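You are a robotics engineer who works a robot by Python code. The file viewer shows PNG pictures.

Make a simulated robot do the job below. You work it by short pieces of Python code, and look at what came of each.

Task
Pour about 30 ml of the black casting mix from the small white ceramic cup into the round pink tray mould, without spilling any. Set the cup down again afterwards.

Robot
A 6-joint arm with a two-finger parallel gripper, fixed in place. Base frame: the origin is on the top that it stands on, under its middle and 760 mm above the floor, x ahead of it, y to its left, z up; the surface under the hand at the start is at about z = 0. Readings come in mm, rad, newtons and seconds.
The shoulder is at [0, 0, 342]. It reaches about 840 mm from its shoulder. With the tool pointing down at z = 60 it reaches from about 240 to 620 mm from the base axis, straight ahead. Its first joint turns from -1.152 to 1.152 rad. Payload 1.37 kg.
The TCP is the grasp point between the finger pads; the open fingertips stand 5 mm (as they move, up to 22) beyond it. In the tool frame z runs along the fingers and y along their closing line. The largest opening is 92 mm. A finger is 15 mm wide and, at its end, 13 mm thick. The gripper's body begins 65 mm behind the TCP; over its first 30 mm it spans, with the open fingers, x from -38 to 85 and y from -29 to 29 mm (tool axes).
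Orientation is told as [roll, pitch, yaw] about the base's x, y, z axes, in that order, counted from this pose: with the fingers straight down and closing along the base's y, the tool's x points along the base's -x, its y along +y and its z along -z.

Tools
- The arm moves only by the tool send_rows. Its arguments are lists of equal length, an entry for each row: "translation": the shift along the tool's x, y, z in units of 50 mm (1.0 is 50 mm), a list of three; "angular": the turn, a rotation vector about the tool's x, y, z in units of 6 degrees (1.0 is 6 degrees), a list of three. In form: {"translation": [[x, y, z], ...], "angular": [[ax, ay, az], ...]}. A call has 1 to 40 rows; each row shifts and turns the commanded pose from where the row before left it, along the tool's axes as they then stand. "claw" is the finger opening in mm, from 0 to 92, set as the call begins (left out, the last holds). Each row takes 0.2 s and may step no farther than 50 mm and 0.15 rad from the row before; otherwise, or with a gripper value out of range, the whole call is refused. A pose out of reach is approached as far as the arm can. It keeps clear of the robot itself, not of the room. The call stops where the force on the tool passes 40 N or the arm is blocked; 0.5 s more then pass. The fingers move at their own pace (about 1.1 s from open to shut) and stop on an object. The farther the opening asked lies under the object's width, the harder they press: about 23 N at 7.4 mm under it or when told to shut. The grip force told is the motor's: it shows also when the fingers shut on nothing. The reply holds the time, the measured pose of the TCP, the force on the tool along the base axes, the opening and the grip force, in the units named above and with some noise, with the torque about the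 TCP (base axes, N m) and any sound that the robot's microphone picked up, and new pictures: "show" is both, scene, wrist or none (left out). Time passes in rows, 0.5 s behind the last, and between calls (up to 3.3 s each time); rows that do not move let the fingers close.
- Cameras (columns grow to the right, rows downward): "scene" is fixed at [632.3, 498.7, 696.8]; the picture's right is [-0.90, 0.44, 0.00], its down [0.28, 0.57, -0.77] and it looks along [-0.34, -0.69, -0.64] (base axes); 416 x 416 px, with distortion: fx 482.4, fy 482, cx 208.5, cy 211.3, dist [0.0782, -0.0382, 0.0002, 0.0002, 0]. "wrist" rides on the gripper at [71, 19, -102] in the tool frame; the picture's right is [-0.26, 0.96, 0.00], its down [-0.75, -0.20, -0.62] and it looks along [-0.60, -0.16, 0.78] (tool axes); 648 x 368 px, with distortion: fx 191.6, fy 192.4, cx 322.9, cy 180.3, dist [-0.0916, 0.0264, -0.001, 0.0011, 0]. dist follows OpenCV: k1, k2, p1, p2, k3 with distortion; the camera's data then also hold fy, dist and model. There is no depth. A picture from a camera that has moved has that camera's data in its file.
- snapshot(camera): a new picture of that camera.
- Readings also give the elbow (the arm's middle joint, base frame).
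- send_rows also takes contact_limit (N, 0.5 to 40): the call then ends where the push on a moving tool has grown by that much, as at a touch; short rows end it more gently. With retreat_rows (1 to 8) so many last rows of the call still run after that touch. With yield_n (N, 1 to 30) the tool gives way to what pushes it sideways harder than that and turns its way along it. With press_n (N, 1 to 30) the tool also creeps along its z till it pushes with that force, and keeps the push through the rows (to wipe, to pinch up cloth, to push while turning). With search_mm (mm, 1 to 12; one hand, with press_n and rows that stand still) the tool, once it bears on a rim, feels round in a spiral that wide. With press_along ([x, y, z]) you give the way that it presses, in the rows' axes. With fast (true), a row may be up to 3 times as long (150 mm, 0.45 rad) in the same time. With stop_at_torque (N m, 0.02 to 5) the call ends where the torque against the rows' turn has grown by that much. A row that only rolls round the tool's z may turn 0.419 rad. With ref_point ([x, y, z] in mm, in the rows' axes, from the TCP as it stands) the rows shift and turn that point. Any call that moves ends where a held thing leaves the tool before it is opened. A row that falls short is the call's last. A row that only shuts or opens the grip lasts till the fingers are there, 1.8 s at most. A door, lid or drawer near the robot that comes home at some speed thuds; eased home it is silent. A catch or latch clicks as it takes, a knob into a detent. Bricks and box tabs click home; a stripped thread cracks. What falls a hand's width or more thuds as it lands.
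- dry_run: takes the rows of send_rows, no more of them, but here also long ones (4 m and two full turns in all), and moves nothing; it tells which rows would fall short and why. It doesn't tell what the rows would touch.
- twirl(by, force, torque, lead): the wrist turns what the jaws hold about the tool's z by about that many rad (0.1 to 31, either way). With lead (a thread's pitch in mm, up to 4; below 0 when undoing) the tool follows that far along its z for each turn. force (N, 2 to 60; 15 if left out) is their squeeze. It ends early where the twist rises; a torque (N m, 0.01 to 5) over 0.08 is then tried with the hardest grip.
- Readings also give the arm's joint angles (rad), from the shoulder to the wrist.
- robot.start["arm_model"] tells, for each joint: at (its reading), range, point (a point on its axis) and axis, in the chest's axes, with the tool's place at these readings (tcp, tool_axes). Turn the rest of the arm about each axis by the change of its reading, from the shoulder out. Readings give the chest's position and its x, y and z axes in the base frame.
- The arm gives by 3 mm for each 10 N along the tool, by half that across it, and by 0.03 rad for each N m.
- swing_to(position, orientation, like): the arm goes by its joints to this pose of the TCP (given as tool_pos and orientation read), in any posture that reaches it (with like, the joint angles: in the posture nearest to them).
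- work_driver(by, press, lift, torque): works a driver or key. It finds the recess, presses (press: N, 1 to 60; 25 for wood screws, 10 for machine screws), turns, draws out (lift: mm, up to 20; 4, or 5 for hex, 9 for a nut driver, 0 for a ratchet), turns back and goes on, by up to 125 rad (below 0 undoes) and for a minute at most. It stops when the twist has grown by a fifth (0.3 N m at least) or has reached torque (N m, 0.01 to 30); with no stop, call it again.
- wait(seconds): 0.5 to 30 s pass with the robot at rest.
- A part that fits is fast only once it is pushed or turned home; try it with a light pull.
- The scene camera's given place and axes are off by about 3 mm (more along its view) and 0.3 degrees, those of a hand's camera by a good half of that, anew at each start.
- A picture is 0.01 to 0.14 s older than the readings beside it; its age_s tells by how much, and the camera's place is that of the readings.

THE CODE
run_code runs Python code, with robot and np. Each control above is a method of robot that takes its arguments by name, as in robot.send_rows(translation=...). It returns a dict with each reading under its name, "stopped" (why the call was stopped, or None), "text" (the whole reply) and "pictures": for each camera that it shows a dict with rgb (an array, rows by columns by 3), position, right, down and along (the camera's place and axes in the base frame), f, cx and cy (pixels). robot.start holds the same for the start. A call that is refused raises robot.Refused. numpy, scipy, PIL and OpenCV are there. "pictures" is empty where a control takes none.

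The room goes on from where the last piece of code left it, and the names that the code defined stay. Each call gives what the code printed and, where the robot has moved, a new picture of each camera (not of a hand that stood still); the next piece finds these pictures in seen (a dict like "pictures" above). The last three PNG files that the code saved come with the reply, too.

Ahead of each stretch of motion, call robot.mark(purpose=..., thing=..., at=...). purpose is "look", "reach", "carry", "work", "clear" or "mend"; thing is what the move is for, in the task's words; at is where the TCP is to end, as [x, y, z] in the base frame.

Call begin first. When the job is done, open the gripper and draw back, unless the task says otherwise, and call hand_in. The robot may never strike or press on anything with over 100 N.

Request:
begin()

```text
The code runs in /workdir/runs/start0.
time_s: 0.0
tool_pos: [375.3, -205.0, 345.3]
orientation: [0.0, -0.001, 0.002]
ft_force: [-0.3, 0.1, 1.0]
torque: [-0.02, 0.01, 0.02]
finger_gap: 92.2
grip_force: 0.1
joint angles: [0.501, 0.408, 0.0, 1.705, 0.0, 1.028, -0.501]
elbow: [150.3, -83.6, 657.4]
chest position: [0.3, 0.7, 342.0]
chest axes: [[1.0, 0.0, 0.0], [0.0, 1.0, 0.0], [0.0, 0.0, 1.0]]
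at 0 s; pictures: scene, wrist
```

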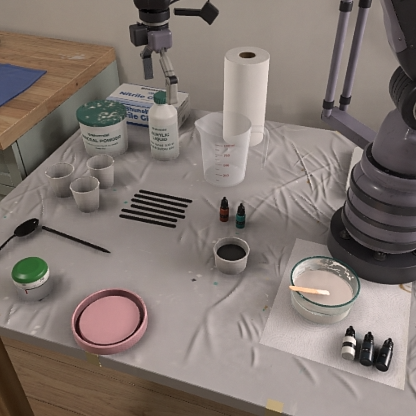

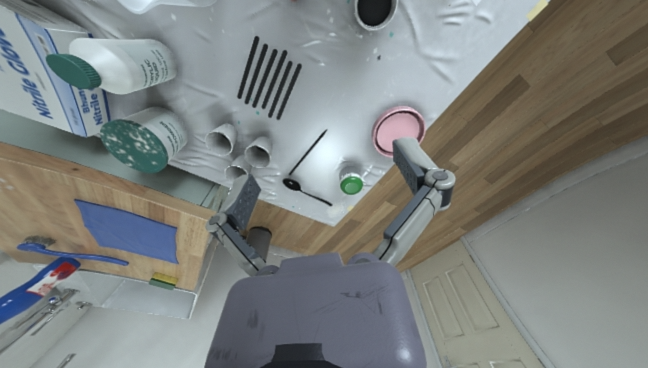

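```python
import cv2, json
from PIL import Image
st=robot.start
for k,v in st.items():
    if k!='pictures': print(k, v)
for c,p in st['pictures'].items():
    print(c,{k:v for k,v in p.items() if k!='rgb'})
def crop(p,box,s,name):
    im=Image.fromarray(p['rgb']).crop(box); im=im.resize((im.width*s,im.height*s),Image.BICUBIC); im.save(name)
crop(st['pictures']['scene'],(0,0,416,416),3,'a.png')
crop(st['pictures']['scene'],(200,220,270,290),12,'b.png')
crop(st['pictures']['wrist'],(320,0,460,180),6,'c.png')
```

```text
stopped None
text time_s: 0.0
tool_pos: [375.3, -205.0, 345.3]
orientation: [0.0, -0.001, 0.002]
ft_force: [-0.3, 0.1, 1.0]
torque: [-0.02, 0.01, 0.02]
finger_gap: 92.2
grip_force: 0.1
joint angles: [0.501, 0.408, 0.0, 1.705, 0.0, 1.028, -0.501]
elbow: [150.3, -83.6, 657.4]
chest position: [0.3, 0.7, 342.0]
chest axes: [[1.0, 0.0, 0.0], [0.0, 1.0, 0.0], [0.0, 0.0, 1.0]]
time_s 0.0
tool_pos [375.3, -205.0, 345.3]
orientation [0.0, -0.001, 0.002]
ft_force [-0.3, 0.1, 1.0]
torque [-0.02, 0.01, 0.02]
finger_gap 92.2
grip_force 0.1
joint angles [0.501, 0.408, 0.0, 1.705, 0.0, 1.028, -0.501]
elbow [150.3, -83.6, 657.4]
chest position [0.3, 0.7, 342.0]
chest axes [[1.0, 0.0, 0.0], [0.0, 1.0, 0.0], [0.0, 0.0, 1.0]]
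arm_model {'at': [0.50091, 0.40858, 0.0, 1.70431, 0.0007, 1.0273, -0.50056], 'range': [[-1.11701, 1.11701], [-1.46608, 2.05949], [0.0, 0.0], [0.03491, 2.56563], [-2.86234, 2.86234], [-2.00713, 2.00713], [-3.00197, 3.00197]], 'point': [[0.0, 0.0, -122.0], [0.0, 0.0, 0.0], [37.5, -20.5, 98.7], [149.5, -81.8, 316.8], [231.0, -126.4, 296.4], [374.8, -205.2, 197.6], [374.9, -205.2, 129.6]], 'axis': [[0.0, 0.0, -1.0], [0.4802, 0.8772, 0.0], [0.0, 0.0, 0.0], [0.4802, 0.8772, 0.0], [0.7514, -0.4113, -0.516], [0.4805, 0.877, 0.0006], [0.0015, -0.0002, -1.0]], 'slides': [False, False, False, False, False, False, False], 'tcp': [375.1, -205.2, 3.6], 'tool_axes': [[-1.0, 0.0006, -0.0015], [0.0006, 1.0, -0.0002], [0.0015, -0.0002, -1.0]]}
scene {'position': array([632.3, 498.7, 696.8]), 'right': array([-0.8956,  0.4449,  0.    ]), 'down': array([ 0.2843,  0.5723, -0.7692]), 'along': array([-0.3422, -0.6889, -0.639 ]), 'f': 482.4, 'cx': 208.5, 'cy': 211.3, 'fy': 482.0, 'dist': array([ 0.0782, -0.0382,  0.0002,  0.0002,  0.    ]), 'model': 'radial', 'age_s': 0.092}
wrist {'position': array([ 304.5, -185.1,  447.9]), 'right': array([0.2631, 0.9648, 0.0011]), 'down': array([ 0.7517, -0.2058,  0.6266]), 'along': array([ 0.6048, -0.1641, -0.7794]), 'f': 191.6, 'cx': 322.9, 'cy': 180.3, 'fy': 192.4, 'dist': array([-0.0916,  0.0264, -0.001 ,  0.0011,  0.    ]), 'model': 'radial', 'age_s': 0.114}
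at 0 s; pictures: a.png, b.png, c.png
```

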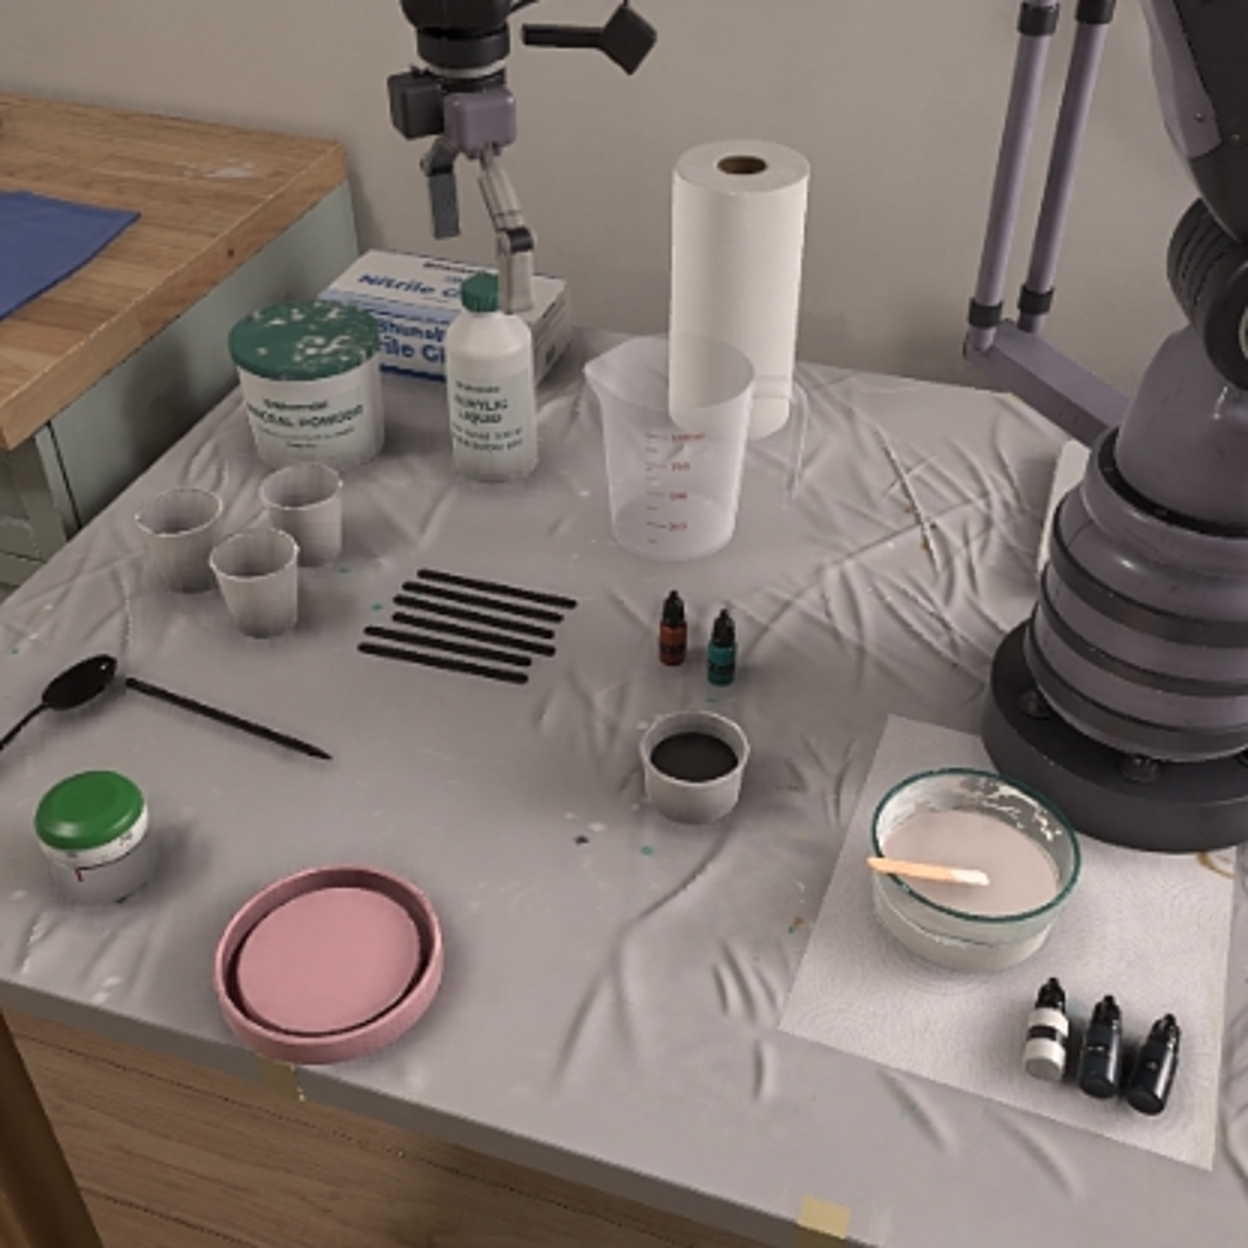

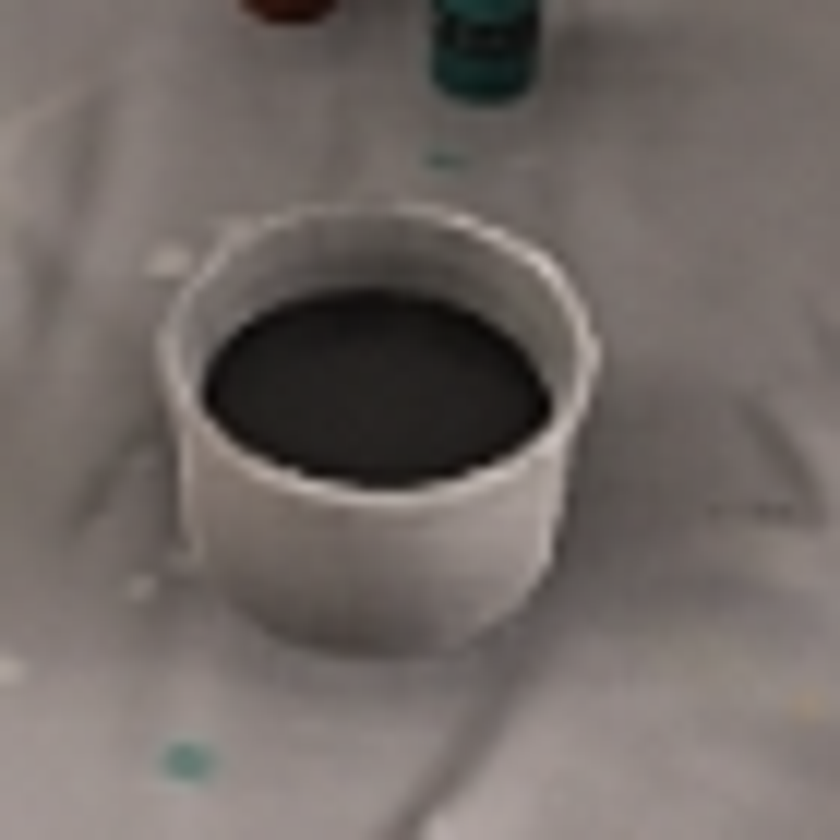

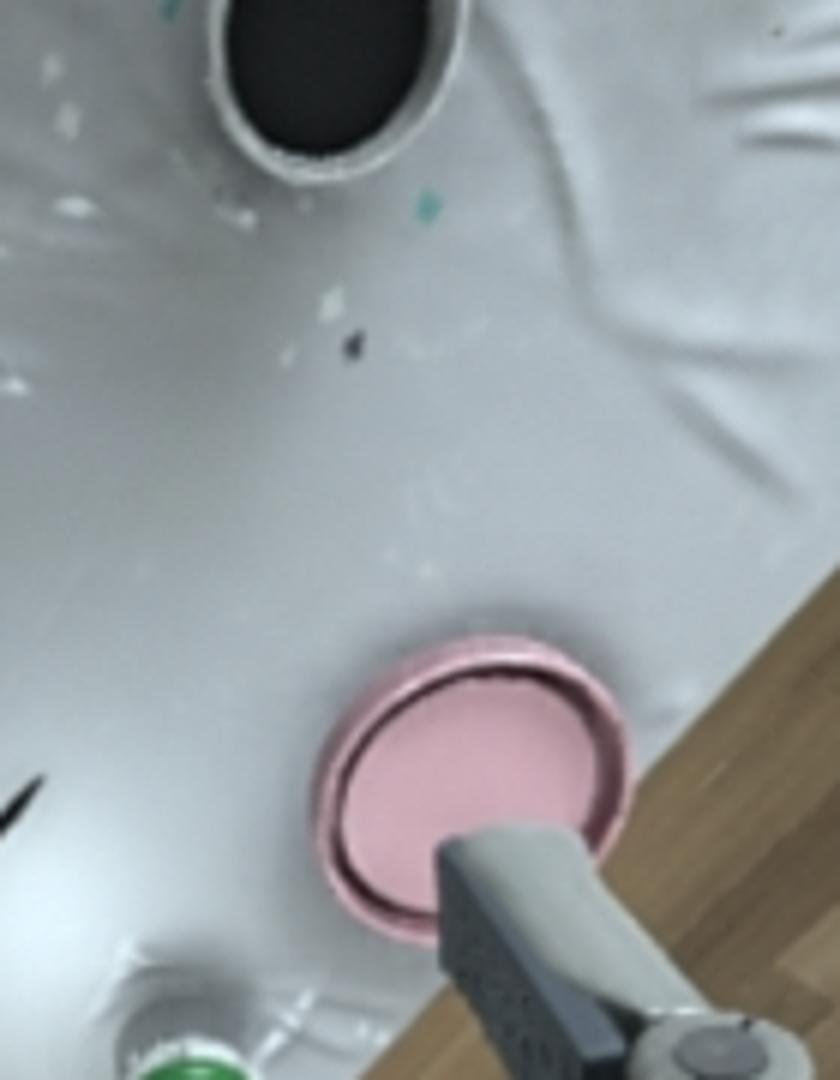

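```python
from scipy.optimize import least_squares
from scipy.spatial.transform import Rotation as Rot
def KD(p): return np.array([[p['f'],0,p['cx']],[0,p['fy'],p['cy']],[0,0,1.]]),np.array(p['dist'],float)
def Rc(p): return np.array([p['right'],p['down'],p['along']],float)
def proj(p,X):
    X=np.atleast_2d(np.array(X,float)); Y=(X-p['position'])@Rc(p).T
    K,D=KD(p); return cv2.projectPoints(Y,np.zeros(3),np.zeros(3),K,D)[0].reshape(-1,2)
def ray(p,uv):
    K,D=KD(p); uv=np.array(uv,float).reshape(-1,1,2)
    n=cv2.undistortPointsIter(uv,K,D,None,None,(3,100,1e-9)).reshape(-1,2)
    d=np.c_[n,np.ones(len(n))]@Rc(p); return d/np.linalg.norm(d,axis=1)[:,None]
def onz(p,uv,z):
    d=ray(p,uv); return p['position']+d*((z-p['position'][2])/d[:,2])[:,None]
def tri(obs):
    A=np.zeros((3,3));b=np.zeros(3)
    for p,uv in obs:
        d=ray(p,uv)[0];M=np.eye(3)-np.outer(d,d);A+=M;b+=M@p['position']
    X=np.linalg.solve(A,b); return X,[proj(p,X)[0]-uv for p,uv in obs]
def avg(cam,n=6):
    L=[robot.snapshot(camera=cam) for i in range(n)]
    P=[l['pictures'][cam] for l in L]
    p=dict(P[0]); p['rgb']=np.mean([q['rgb'].astype(float) for q in P],0).round().astype(np.uint8)
    for k in ['position','right','down','along']: p[k]=np.mean([q[k] for q in P],0)
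    return p
r=robot.snapshot(camera='scene'); print({k:v for k,v in r.items() if k!='pictures'})
S0=avg('scene'); W0=avg('wrist')
crop(S0,(205,228,260,283),16,'a.png')
crop(S0,(60,275,160,365),10,'b.png')
crop(W0,(335,0,415,70),12,'c.png')
print(tri([(S0,(581/3-.5,840/3-.5)),(W0,(320+353/6-.5,346/6-.5))]))
print(tri([(S0,(200+188/12-.5,220+762/12-.5)),(W0,(320+428/6-.5,207/6-.5))]))
print(tri([(S0,(331/3-.5,758/3-.5)),(W0,(320+45/6-.5,775/6-.5))]))
```

```text
{'stopped': None, 'text': 'taken', 'taken': ''}
(array([374.64718208, -85.66645776,  -5.76189998]), [array([ 0.30423573, -0.00339505]), array([-0.10171859,  0.33936751])])
(array([340.59206251, -57.80978563,  -4.80477333]), [array([ 0.42332429, -0.03480343]), array([-0.15697358,  0.51412005])])
(array([ 497.68150694, -226.75541709,   -1.63572925]), [array([ 0.00059307, -0.00733506]), array([-0.00966456,  0.02185292])])
at 0 s; pictures: a.png, b.png, c.png
```

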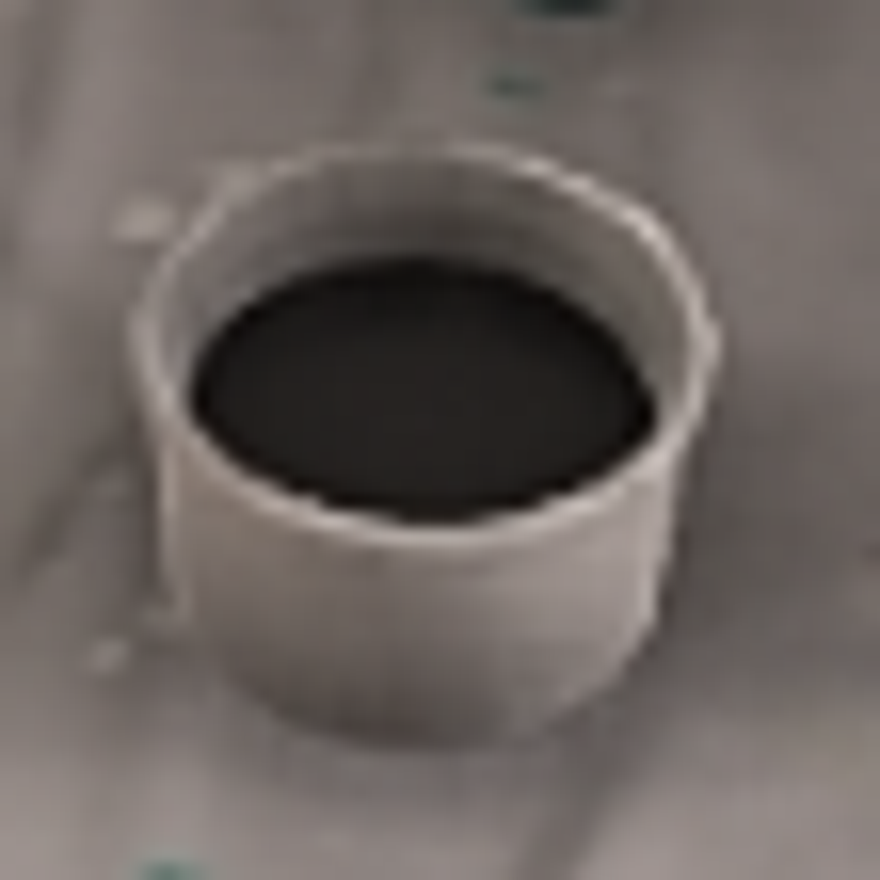

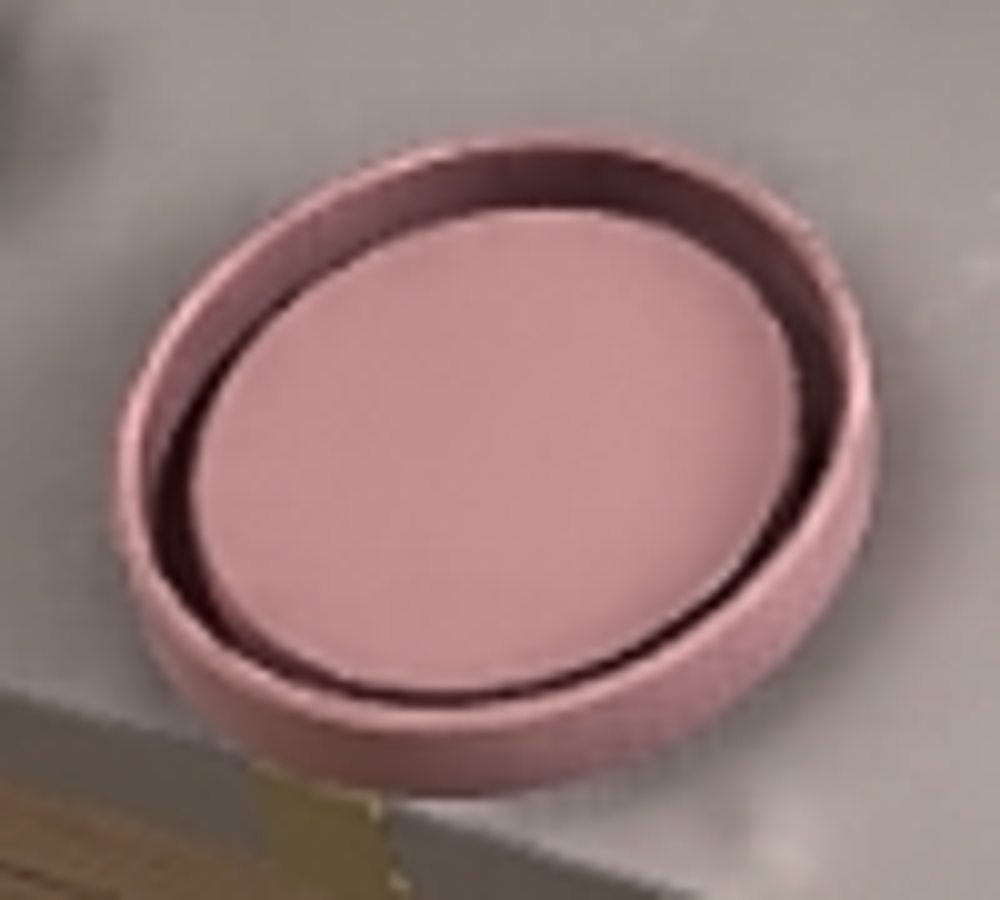

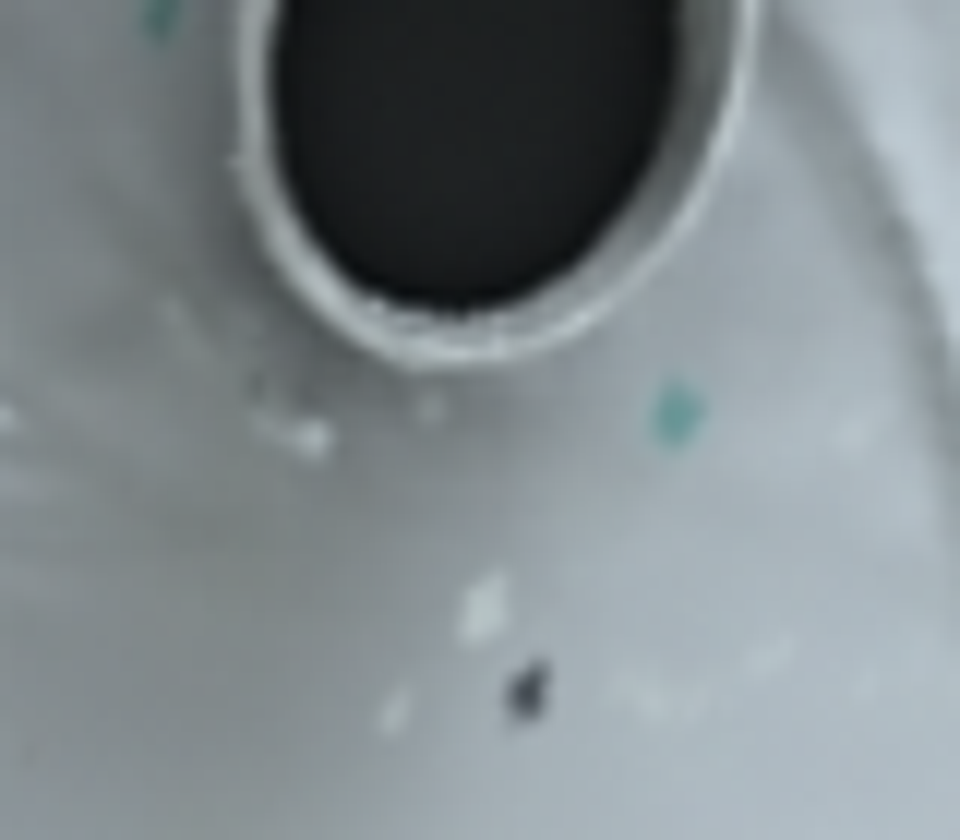

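```python
def px(pts,o,s): return np.array(pts,float)/s+np.array(o)-.5
def cres(p,uv,c,z,r):
    X=onz(p,uv,z); return np.linalg.norm(X[:,:2]-c,axis=1)-r
s_rim=px([(145,340),(175,255),(240,185),(330,152),(420,148),(500,155),(580,182),(645,225),(690,290),(708,345),(690,410),(630,470),(540,520),(440,540),(340,525),(250,485),(180,420)],(205,228),16)
w_rim=px([(252,30),(250,100),(262,190),(305,280),(350,325),(450,358),(540,340),(620,290),(690,205),(735,100),(748,30)],(335,0),12)
s_liq=px([(192,395),(230,335),(300,280),(420,255),(520,275),(600,330),(655,410)],(205,228),16)
w_liq=px([(275,50),(280,150),(320,240),(380,297),(450,315),(540,285),(620,200),(665,110),(678,30)],(335,0),12)
s_base=px([(230,680),(320,735),(420,750),(520,735),(600,690),(650,620)],(205,228),16)
f=lambda q: np.r_[cres(S0,s_rim,q[:2],q[2],q[3]),cres(W0,w_rim,q[:2],q[2],q[3]),cres(S0,s_liq,q[:2],q[4],q[5]),cres(W0,w_liq,q[:2],q[4],q[5]),cres(S0,s_base,q[:2],q[6],q[7])]
o=least_squares(f,[300,-80,55,35,35,32,0,30]);print(o.x.round(1),o.fun.std())
s_m=px([(128,470),(160,350),(250,250),(400,165),(540,137),(680,155),(790,235),(855,360),(858,440),(800,550),(680,655),(550,705),(430,720),(300,700),(200,640),(145,560)],(60,275),10)
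w_m=px([(325,830),(345,760),(400,695),(480,657),(540,660),(600,700),(628,770),(612,840),(400,930),(345,890)],(320,0),6)
s_c=px([(193,490),(230,380),(330,270),(450,217),(550,208),(680,235),(770,320),(800,420),(770,520),(680,615),(560,675),(450,690),(330,670),(235,595)],(60,275),10)
w_c=px([(343,810),(375,740),(440,692),(500,678),(560,698),(595,770),(365,875),(420,910)],(320,0),6)
f=lambda q: np.r_[cres(S0,s_m,q[:2],q[2],q[3]),cres(W0,w_m,q[:2],q[2],q[3]),cres(S0,s_c,q[:2],q[4],q[5]),cres(W0,w_c,q[:2],q[4],q[5])]
o2=least_squares(f,[550,0,25,60,15,50]);print(o2.x.round(1),o2.fun.std())
# orthographic map
xs=np.arange(-100,800,1.);ys=np.arange(-750,350,1.)
G=np.stack(np.meshgrid(xs,ys[::-1]),-1).reshape(-1,2)
uv=proj(S0,np.c_[G,np.zeros(len(G))]).reshape(len(ys),len(xs),2).astype(np.float32)
m=cv2.remap(S0['rgb'],uv[...,0],uv[...,1],cv2.INTER_CUBIC)
for x in range(-100,800,100): cv2.line(m,(x+100,0),(x+100,1100),(255,255,0),1);cv2.putText(m,str(x),(x+102,12),0,.4,(255,255,0))
for y in range(-700,350,100): cv2.line(m,(0,349-y),(900,349-y),(255,255,0),1);cv2.putText(m,str(y),(2,347-y),0,.4,(255,255,0))
Image.fromarray(m).save('a.png')
crop(S0,(110,0,240,120),8,'b.png')
```

```text
[289.8 -90.7  37.2  33.9  23.5  28.   -4.9  29.6] 0.49180306987508815
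[549.6 -57.5  15.3  62.3   8.7  51.9] 0.6986851360659747
at 0 s; pictures: a.png, b.png
```

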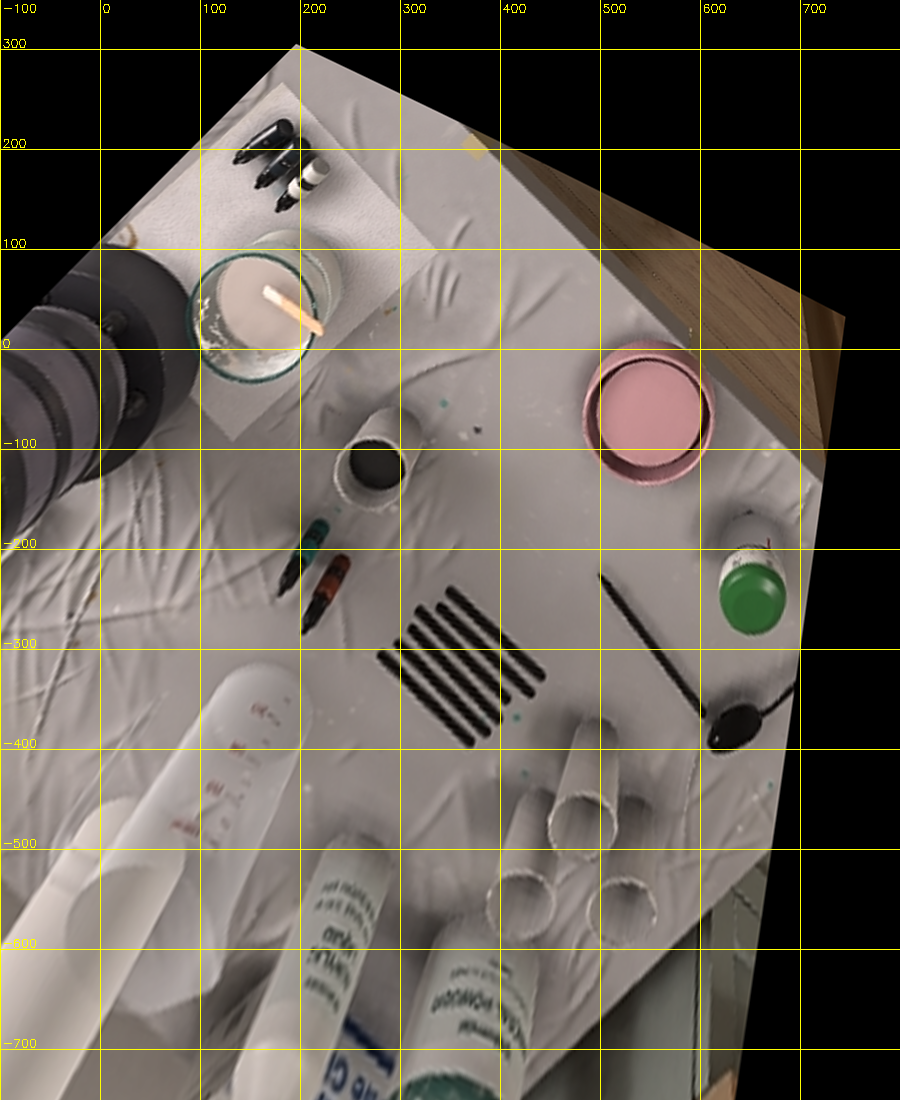

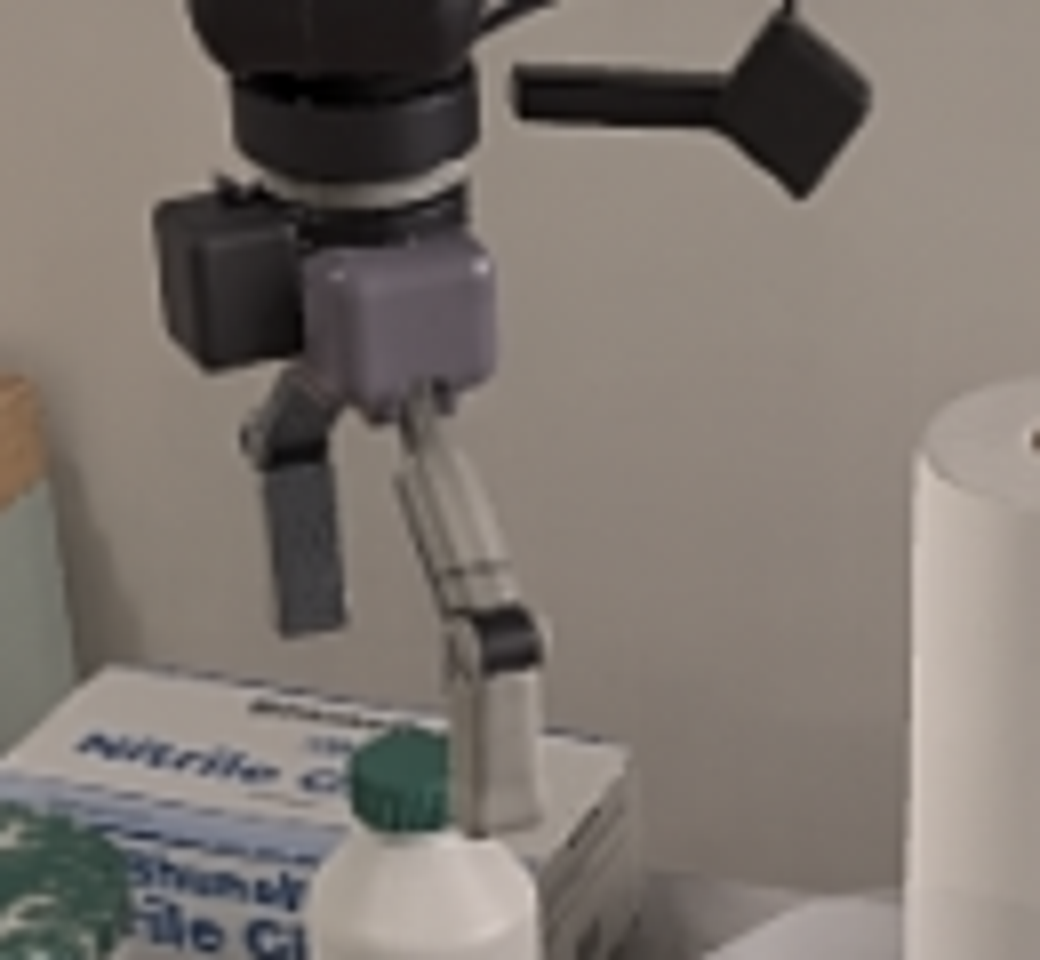

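```python
R0=np.diag([-1.,1,-1])
def Rof(o): return Rot.from_euler('xyz',o).as_matrix()@R0
def pose(r): return np.array(r['tool_pos'],float),Rof(r['orientation'])
am=st['arm_model']
def fk(q):
    R=np.array(am['tool_axes']).T; p=np.array(am['tcp'],float)
    for i in range(6,-1,-1):
        a=np.array(am['axis'][i]); 
        if np.linalg.norm(a)<.5: continue
        M=Rot.from_rotvec(a*(q[i]-am['at'][i])).as_matrix(); c=np.array(am['point'][i])
        p=c+M@(p-c); R=M@R
    return p+[0,0,342],R
def ik(p,R,q0):
    def f(q):
        a,B=fk(q); return np.r_[a-p,200*Rot.from_matrix(B@R.T).as_rotvec(),.05*(q-q0)]
    o=least_squares(f,q0); return o.x,np.abs(o.fun[:6]).max()
PSI=np.radians(110); AL=np.radians(20)
dpour=np.array([np.cos(PSI),np.sin(PSI),0]); axp=np.cross([0,0,1],dpour)
def Rtilt(th): return Rot.from_rotvec(axp*th).as_matrix()
Rg=Rtilt(-AL)@Rof([0,0,PSI-np.pi]); print(Rg.round(3))
def rows(p0,Ra,poses):
    T=[];A=[];p,R=p0,Ra
    for q,Q in poses:
        T.append((R.T@(q-p)/50).tolist()); A.append((Rot.from_matrix(R.T@Q).as_rotvec()/np.radians(6)).tolist()); p,R=q,Q
    return dict(translation=T,angular=A)
def sm(n): 
    t=np.arange(1,n+1)/n; return .5-.5*np.cos(np.pi*t)
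def bez(P,s):
    P=[np.array(x,float) for x in P]
    while len(P)>1: P=[a*(1-s)+b*s for a,b in zip(P,P[1:])]
    return P[0]
def path(P,Ra,Rb,n):
    w=Rot.from_matrix(Rb@Ra.T).as_rotvec()
    return [(bez(P,s),Rot.from_rotvec(w*s).as_matrix()@Ra) for s in sm(n)]
C=np.array([290.5,-90.,41])
p0,Ra=pose(st)
pre=C-55*Rg[:,2]
P1=path([p0,pre-90*Rg[:,2],pre],Ra,Rg,16)
q=np.array(st['joint angles'])
M=np.array([550,-57.,0])
allp=P1+path([pre,C+10*Rg[:,2]],Rg,Rg,3)+path([C+10*Rg[:,2],M-20*dpour+[0,0,65]],Rg,Rg,5)+path([M-20*dpour+[0,0,65]]*2,Rg,Rtilt(1.)@Rg,6)
for p,R in allp:
    q,e=ik(p,R,q); print(p.round(),q.round(2),round(e,2))
print(robot.dry_run(**rows(p0,Ra,allp))['text'])
```

```text
[[-0.321  0.94  -0.117]
 [ 0.883  0.342  0.321]
 [ 0.342  0.    -0.94 ]]
[ 374. -204.  342.] [ 0.5   0.41 -0.    1.71  0.    1.02 -0.49] 0.0
[ 370. -200.  333.] [ 0.5   0.41  0.    1.75  0.    0.99 -0.45] 0.0
[ 364. -194.  318.] [ 0.49  0.42  0.    1.79  0.01  0.96 -0.4 ] 0.0
[ 357. -186.  298.] [ 0.49  0.44  0.    1.85  0.02  0.91 -0.32] 0.0
[ 348. -177.  275.] [ 0.48  0.46  0.    1.91  0.03  0.85 -0.23] 0.0
[ 339. -167.  250.] [ 0.48  0.5   0.    1.97  0.05  0.79 -0.14] 0.0
[ 330. -156.  224.] [ 0.47  0.54  0.    2.02  0.08  0.72 -0.05] 0.0
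[ 322. -146.  198.] [0.47 0.59 0.   2.06 0.13 0.66 0.03] 0.0
[ 315. -137.  174.] [0.47 0.64 0.   2.09 0.18 0.61 0.09] 0.0
[ 309. -129.  153.] [0.47 0.7  0.   2.11 0.25 0.56 0.14] 0.0
[ 304. -122.  134.] [0.48 0.75 0.   2.12 0.32 0.52 0.17] 0.0
[ 301. -117.  119.] [0.48 0.79 0.   2.13 0.39 0.5  0.19] 0.0
[ 299. -113.  108.] [0.48 0.82 0.   2.13 0.45 0.48 0.2 ] 0.0
[ 298. -110.   99.] [0.49 0.85 0.   2.14 0.5  0.47 0.2 ] 0.0
[ 297. -108.   94.] [0.49 0.86 0.   2.14 0.53 0.46 0.21] 0.0
[ 297. -108.   93.] [0.49 0.87 0.   2.14 0.54 0.46 0.21] 0.0
[ 295. -102.   77.] [0.48 0.91 0.   2.14 0.6  0.42 0.15] 0.0
[291. -92.  47.] [0.46 1.   0.   2.14 0.75 0.35 0.01] 0.0
[289. -87.  32.] [ 0.45  1.04  0.    2.13  0.85  0.33 -0.07] 0.0
[315. -86.  35.] [0.41 1.04 0.   2.05 0.72 0.38 0.09] 0.0
[382. -83.  43.] [0.35 1.06 0.   1.82 0.53 0.55 0.39] 0.0
[464. -80.  53.] [0.28 1.14 0.   1.47 0.4  0.78 0.62] 0.0
[531. -77.  62.] [0.25 1.26 0.   1.1  0.34 1.01 0.76] 0.0
[557. -76.  65.] [0.23 1.33 0.   0.9  0.32 1.12 0.82] 0.0
[557. -76.  65.] [0.22 1.3  0.   0.97 0.28 1.05 0.85] 0.0
[557. -76.  65.] [0.17 1.23 0.   1.11 0.11 0.85 0.98] 0.0
[557. -76.  65.] [ 0.09  1.18  0.    1.26 -0.23  0.66  1.31] 0.0
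[557. -76.  65.] [ 0.01  1.17  0.    1.35 -0.71  0.6   1.8 ] 0.0
[557. -76.  65.] [-0.05  1.19  0.    1.39 -1.04  0.66  2.14] 0.0
[557. -76.  65.] [-0.07  1.2   0.    1.39 -1.14  0.7   2.25] 0.0
every row is in reach
at 0 s; pictures: scene, wrist
```

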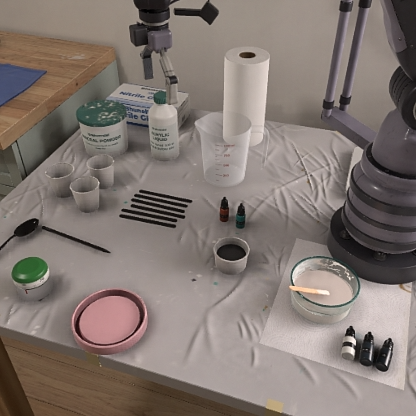

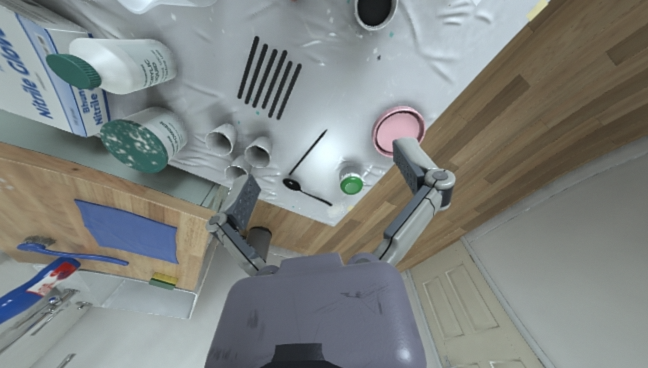

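```python
robot.mark(purpose='reach',thing='small white ceramic cup',at=(C+10*Rg[:,2]).round(1).tolist())
r=robot.send_rows(**rows(p0,Ra,P1),claw=92); print(r['text'])
cmd=P1[-1]
W1=avg('wrist');S1=avg('scene')
print({k:v for k,v in W1.items() if k!='rgb'})
crop(W1,(0,0,648,368),2,'a.png')
u=proj(W1,C)[0].round().astype(int);print(u)
crop(W1,(u[0]-60,u[1]-60,u[0]+60,u[1]+60),8,'b.png')
```

```text
time_s: 3.6
tool_pos: [296.5, -107.4, 92.9]
orientation: [0.001, 0.35, -1.227]
ft_force: [0.0, 0.1, -0.3]
torque: [-0.02, -0.01, -0.01]
finger_gap: 92.2
grip_force: 0.1
joint angles: [0.492, 0.869, 0.0, 2.135, 0.55, 0.461, 0.202]
elbow: [257.8, -141.1, 550.5]
joints allow a turn about the tool's z of: [2.793, -3.142]
chest position: [0.3, 0.7, 342.0]
chest axes: [[1.0, 0.0, 0.0], [0.0, 1.0, 0.0], [0.0, 0.0, 1.0]]
{'position': array([306.3, -71.9, 214.1]), 'right': array([ 0.9917,  0.092 , -0.089 ]), 'down': array([ 0.1164, -0.9375,  0.3278]), 'along': array([-0.0532, -0.3356, -0.9405]), 'f': 191.6, 'cx': 322.9, 'cy': 180.3, 'fy': 192.4, 'dist': array([-0.0916,  0.0264, -0.001 ,  0.0011,  0.    ]), 'model': 'radial', 'age_s': 0.118}
[321 133]
at 4 s; pictures: scene, wrist, a.png, b.png
```

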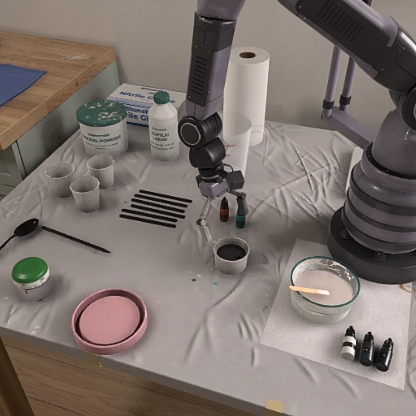

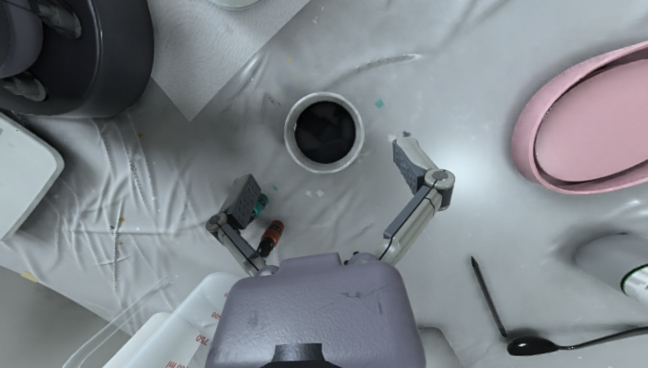

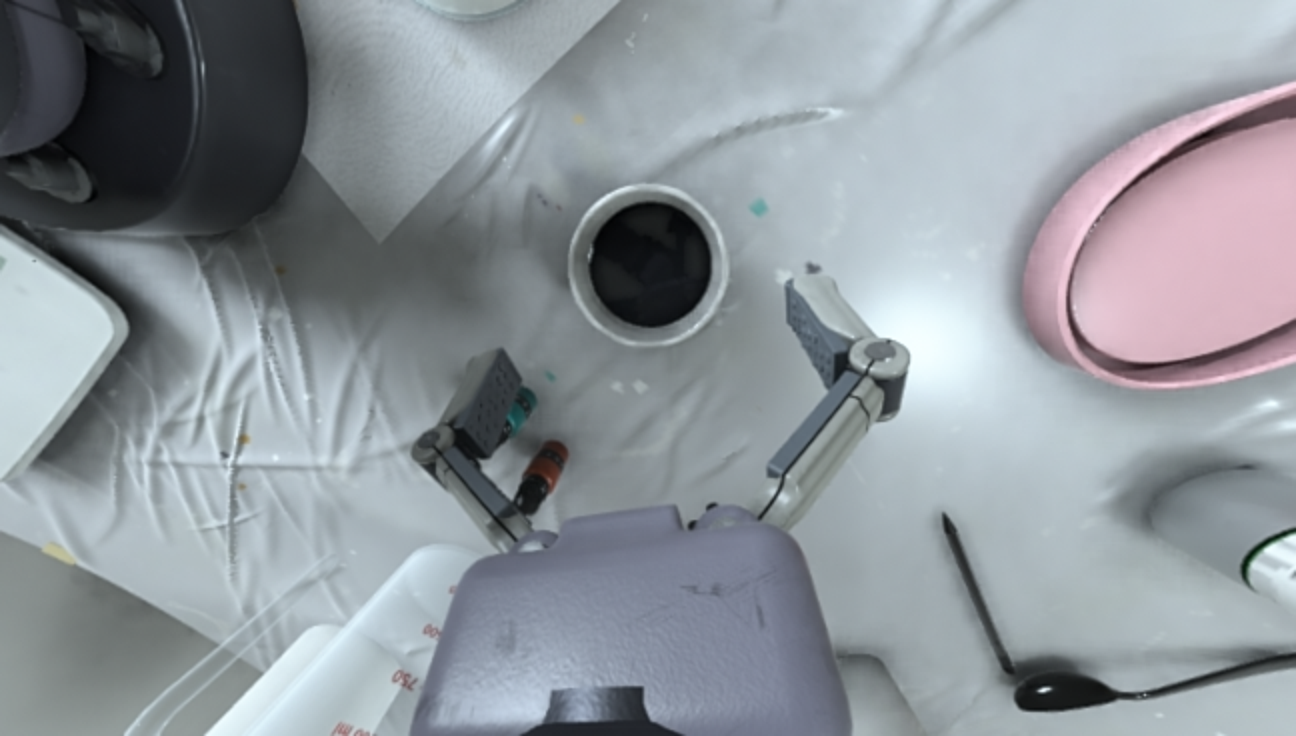

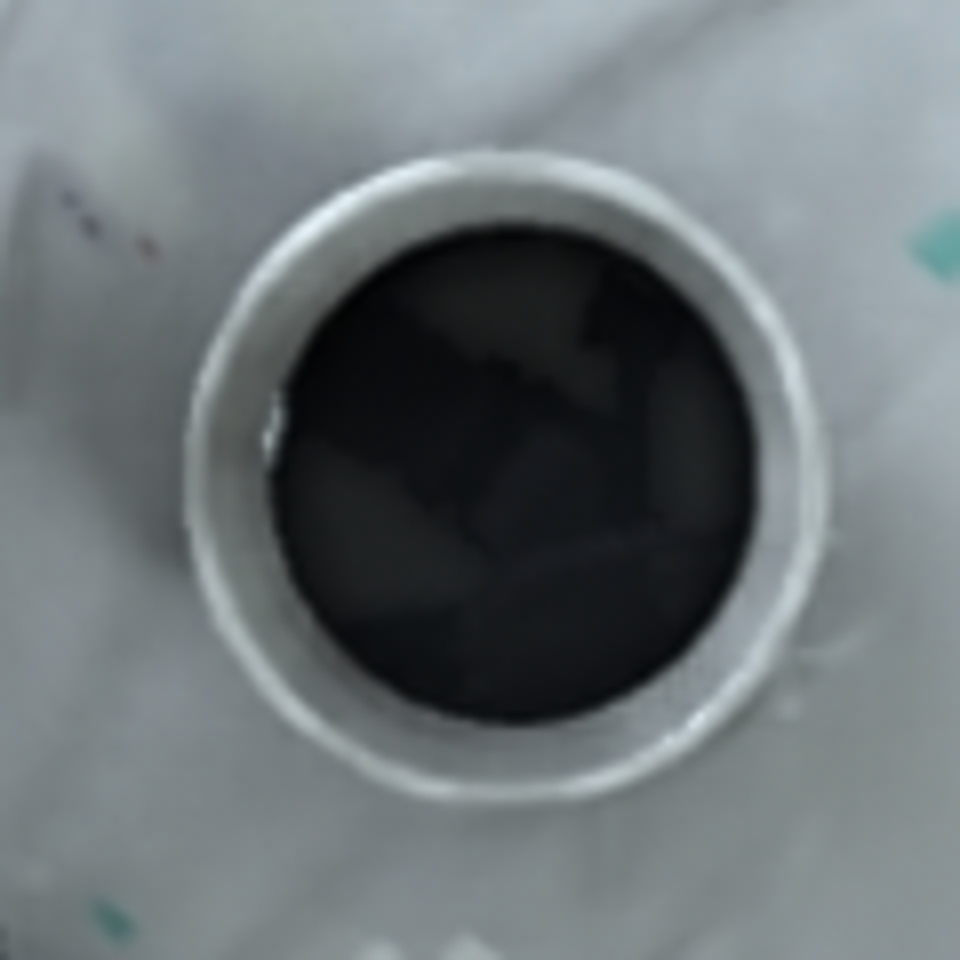

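```python
from scipy.ndimage import map_coordinates, gaussian_filter1d
def gray(p): return p['rgb'].astype(float).mean(2)
def radial(p,c,r0,r1,angs,mode):
    g=gray(p);out=[]
    rr=np.arange(r0,r1,.1)
    for a in angs:
        v=map_coordinates(g,[c[1]+rr*np.sin(a),c[0]+rr*np.cos(a)],order=3)
        if mode=='ridge': s=gaussian_filter1d(v,6)-gaussian_filter1d(v,20)
        elif mode=='up': s=gaussian_filter1d(v,5,order=1)
        else: s=-gaussian_filter1d(v,5,order=1)
        k=s.argmax(); out.append([c[0]+rr[k]*np.cos(a),c[1]+rr[k]*np.sin(a)])
    return np.array(out)
angs=np.linspace(0,2*np.pi,36,endpoint=False)
w1_rim=radial(W1,px([(506,477)],(261,73),8)[0],34,44,angs,'ridge')
w1_liq=radial(W1,px([(514,474)],(261,73),8)[0],26,35,angs,'up')
feat=[[(200+188/12,220+762/12),(335+677/12,415/12),(759/2,207/2)],
[(581/3,840/3),(335+527/12,692/12),(813/2,268/2)],
[(331/3,758/3),(320+45/6,775/6),(945/2,513/2)],
[(205+512/16,228+88/16),(335+160/12,15/12),(550/2,377/2)],
[(205+143/16,228+222/16),(320+68/6,120/6),(640/2,387/2)]]
feat=np.array(feat)-.5
def adj(p,e):
    q=dict(p);R=Rc(p);q['position']=p['position']+e[:3]@R
    R2=Rot.from_rotvec(np.radians(e[3:])).as_matrix()@R
    q['right'],q['down'],q['along']=R2;return q
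def f(x):
    es,ew=x[:6],x[6:12];q=x[12:19];m=x[19:25];X=x[25:].reshape(-1,2)
    s,w0,w1=adj(S0,es),adj(W0,ew),adj(W1,ew)
    X=np.c_[X,[0.3,.3,3,.3,.3]]
    R=[es/[3,3,5,.3,.3,.3],ew/[1.5,1.5,2.5,.17,.17,.17]]
    for i,c in enumerate([s,w0,w1]): R.append((proj(c,X)-feat[:,i]).ravel()/.4)
    R+=[cres(s,s_rim,q[:2],q[2],q[3])/.7,cres(w0,w_rim,q[:2],q[2],q[3])/.7,cres(w1,w1_rim,q[:2],q[2],q[3])/.5,
        cres(s,s_liq,q[:2],q[4],q[5])/.7,cres(w0,w_liq,q[:2],q[4],q[5])/.7,cres(w1,w1_liq,q[:2],q[4],q[5])/.5,cres(s,s_base,q[:2],0.5,q[6])]
    R+=[cres(s,s_m,m[:2],m[2],m[3]),cres(w0,w_m,m[:2],m[2],m[3]),cres(s,s_c,m[:2],m[4],m[5]),cres(w0,w_c,m[:2],m[4],m[5])]
    return np.concatenate(R)
x0=np.r_[np.zeros(12),290,-90,41,34,27,28,28,o2.x,onz(W1,feat[:,2],0)[:,:2].ravel()]
ob=least_squares(f,x0,loss='soft_l1');x=ob.x
print(x[:6].round(2),x[6:12].round(2),x[12:19].round(1),x[19:25].round(1),ob.fun.std())
print(ob.fun[12:42].round(1))
es,ew=x[:6],x[6:12]
w1=adj(W1,ew)
out=radial(W1,px([(506,477)],(261,73),8)[0],37,44,angs,'down');print(np.median(cres(w1,out,x[12:14],x[14],0)))
crop(S1,(180,160,280,290),8,'a.png')
```

```text
[-2.800e+00 -2.170e+00  1.387e+01  0.000e+00  1.000e-02 -1.000e-02] [ 0.56  0.6   6.63 -0.08 -0.09  0.01] [293.5 -92.6  41.6  33.3  27.5  28.4  29.3] [548.4 -59.9  20.   61.2  13.5  51. ] 5.300776356949173
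[  0.5   0.3   0.9  -0.    0.    0.   -0.3   0.7   1.7  -1.2   0.1   0.5
   1.    0.1  -1.   -0.1 -60.1 -47.7   0.9  -0.3  -0.1   0.2   0.2   0.6
   0.2  -0.3   4.4  -0.3   0.8   0.6]
34.423599359863196
at 4 s; pictures: a.png
```

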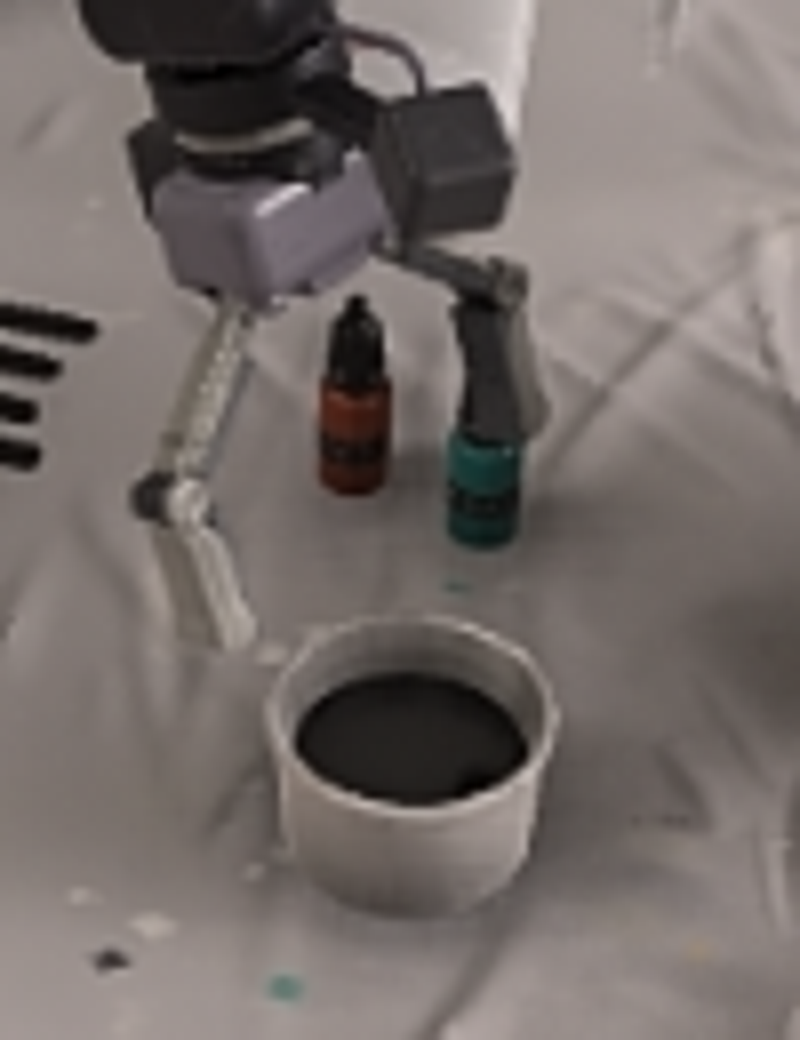

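```python
def pres(p,uv,c,z,r):
    X=onz(p,uv,z);d=X[:,:2]-c;n=np.linalg.norm(d,axis=1)
    Y=np.c_[c+d/n[:,None]*r,np.full(len(n),z)]
    return np.linalg.norm(proj(p,Y)-uv,axis=1)*np.sign(n-r)
wt=np.ones((5,3));wt[3,1]=0
def f(x):
    es,ew=x[:6],x[6:12];q=x[12:19];m=x[19:25];X=x[25:35].reshape(-1,2);zt=x[35]
    s,w0,w1=adj(S0,es),adj(W0,ew),adj(W1,ew)
    X=np.c_[X,zt+np.array([0.3,.3,3,.3,.3])]
    R=[es/[3,3,5,.3,.3,.3],ew/[1.5,1.5,2.5,.17,.17,.17]]
    for i,c in enumerate([s,w0,w1]): R.append(((proj(c,X)-feat[:,i])*wt[:,i:i+1]).ravel()/.4)
    R+=[pres(s,s_rim,q[:2],q[2],q[3])/.5,pres(w0,w_rim,q[:2],q[2],q[3])/.5,pres(w1,w1_rim,q[:2],q[2],q[3])/.6,
        pres(s,s_liq,q[:2],q[4],q[5])/.5,pres(w0,w_liq,q[:2],q[4],q[5])/.5,pres(w1,w1_liq,q[:2],q[4],q[5])/.6,pres(s,s_base,q[:2],zt+0.5,q[6])]
    R+=[pres(s,s_m,m[:2],m[2],m[3])/.6,pres(w0,w_m,m[:2],m[2],m[3])/.6,pres(s,s_c,m[:2],m[4],m[5])/.6,pres(w0,w_c,m[:2],m[4],m[5])/.6,[zt/2]]
    return np.concatenate(R)
ob=least_squares(f,np.r_[x0,0],loss='soft_l1',diff_step=None);x=ob.x
np.set_printoptions(suppress=True,linewidth=160)
print(x[:6].round(2),x[6:12].round(2),x[12:19].round(1),x[19:25].round(1),x[35],ob.fun.std())
print(ob.fun[12:42].round(1))
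es,ew=x[:6],x[6:12]
```

```text
[-3.61 -1.43  5.71 -0.14 -0.03  0.06] [ 0.3   1.25  4.86  0.03 -0.02  0.01] [293.1 -93.   42.4  33.5  28.3  28.6  29.4] [549.9 -60.2  19.6  61.7  13.1  51.4] 0.16237293718687232 0.5518688927334602
[ 0.2  0.4  0.6  0.   0.   0.1  1.2 -0.   1.3 -0.7  0.1  0.2  0.9  0.  -1.4  0.4 -0.  -0.   0.3 -0.5 -0.1  0.2  0.1  0.6 -0.  -0.7  0.4  0.2  1.2  0.4]
at 4 s; pictures: none, as the robot has not moved
```

```python
C=np.array([293.1,-92.7,42.2]); Gp=C+9*Rg[:,2]
robot.mark(purpose='reach',thing='small white ceramic cup',at=Gp.round(1).tolist())
P2=path([cmd[0],Gp-35*Rg[:,2],Gp],Rg,Rg,8)
r=robot.send_rows(**rows(*cmd,P2)); print(r['text']); cmd=P2[-1]
W2=avg('wrist');S2=avg('scene');r2=r
crop(W2,(200,60,460,300),4,'a.png')
crop(S2,(180,170,280,300),8,'b.png')
```

```text
time_s: 5.7
tool_pos: [293.2, -90.3, 34.0]
orientation: [0.001, 0.35, -1.227]
ft_force: [0.1, 0.2, -0.6]
torque: [0.01, 0.0, -0.04]
finger_gap: 92.2
grip_force: 0.0
joint angles: [0.454, 1.037, 0.0, 2.122, 0.817, 0.339, -0.045]
elbow: [288.6, -140.5, 499.7]
joints allow a turn about the tool's z of: [2.967, -2.967]
chest position: [0.3, 0.7, 342.0]
chest axes: [[1.0, 0.0, 0.0], [0.0, 1.0, 0.0], [0.0, 0.0, 1.0]]
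at 6 s; pictures: scene, wrist, a.png, b.png
```

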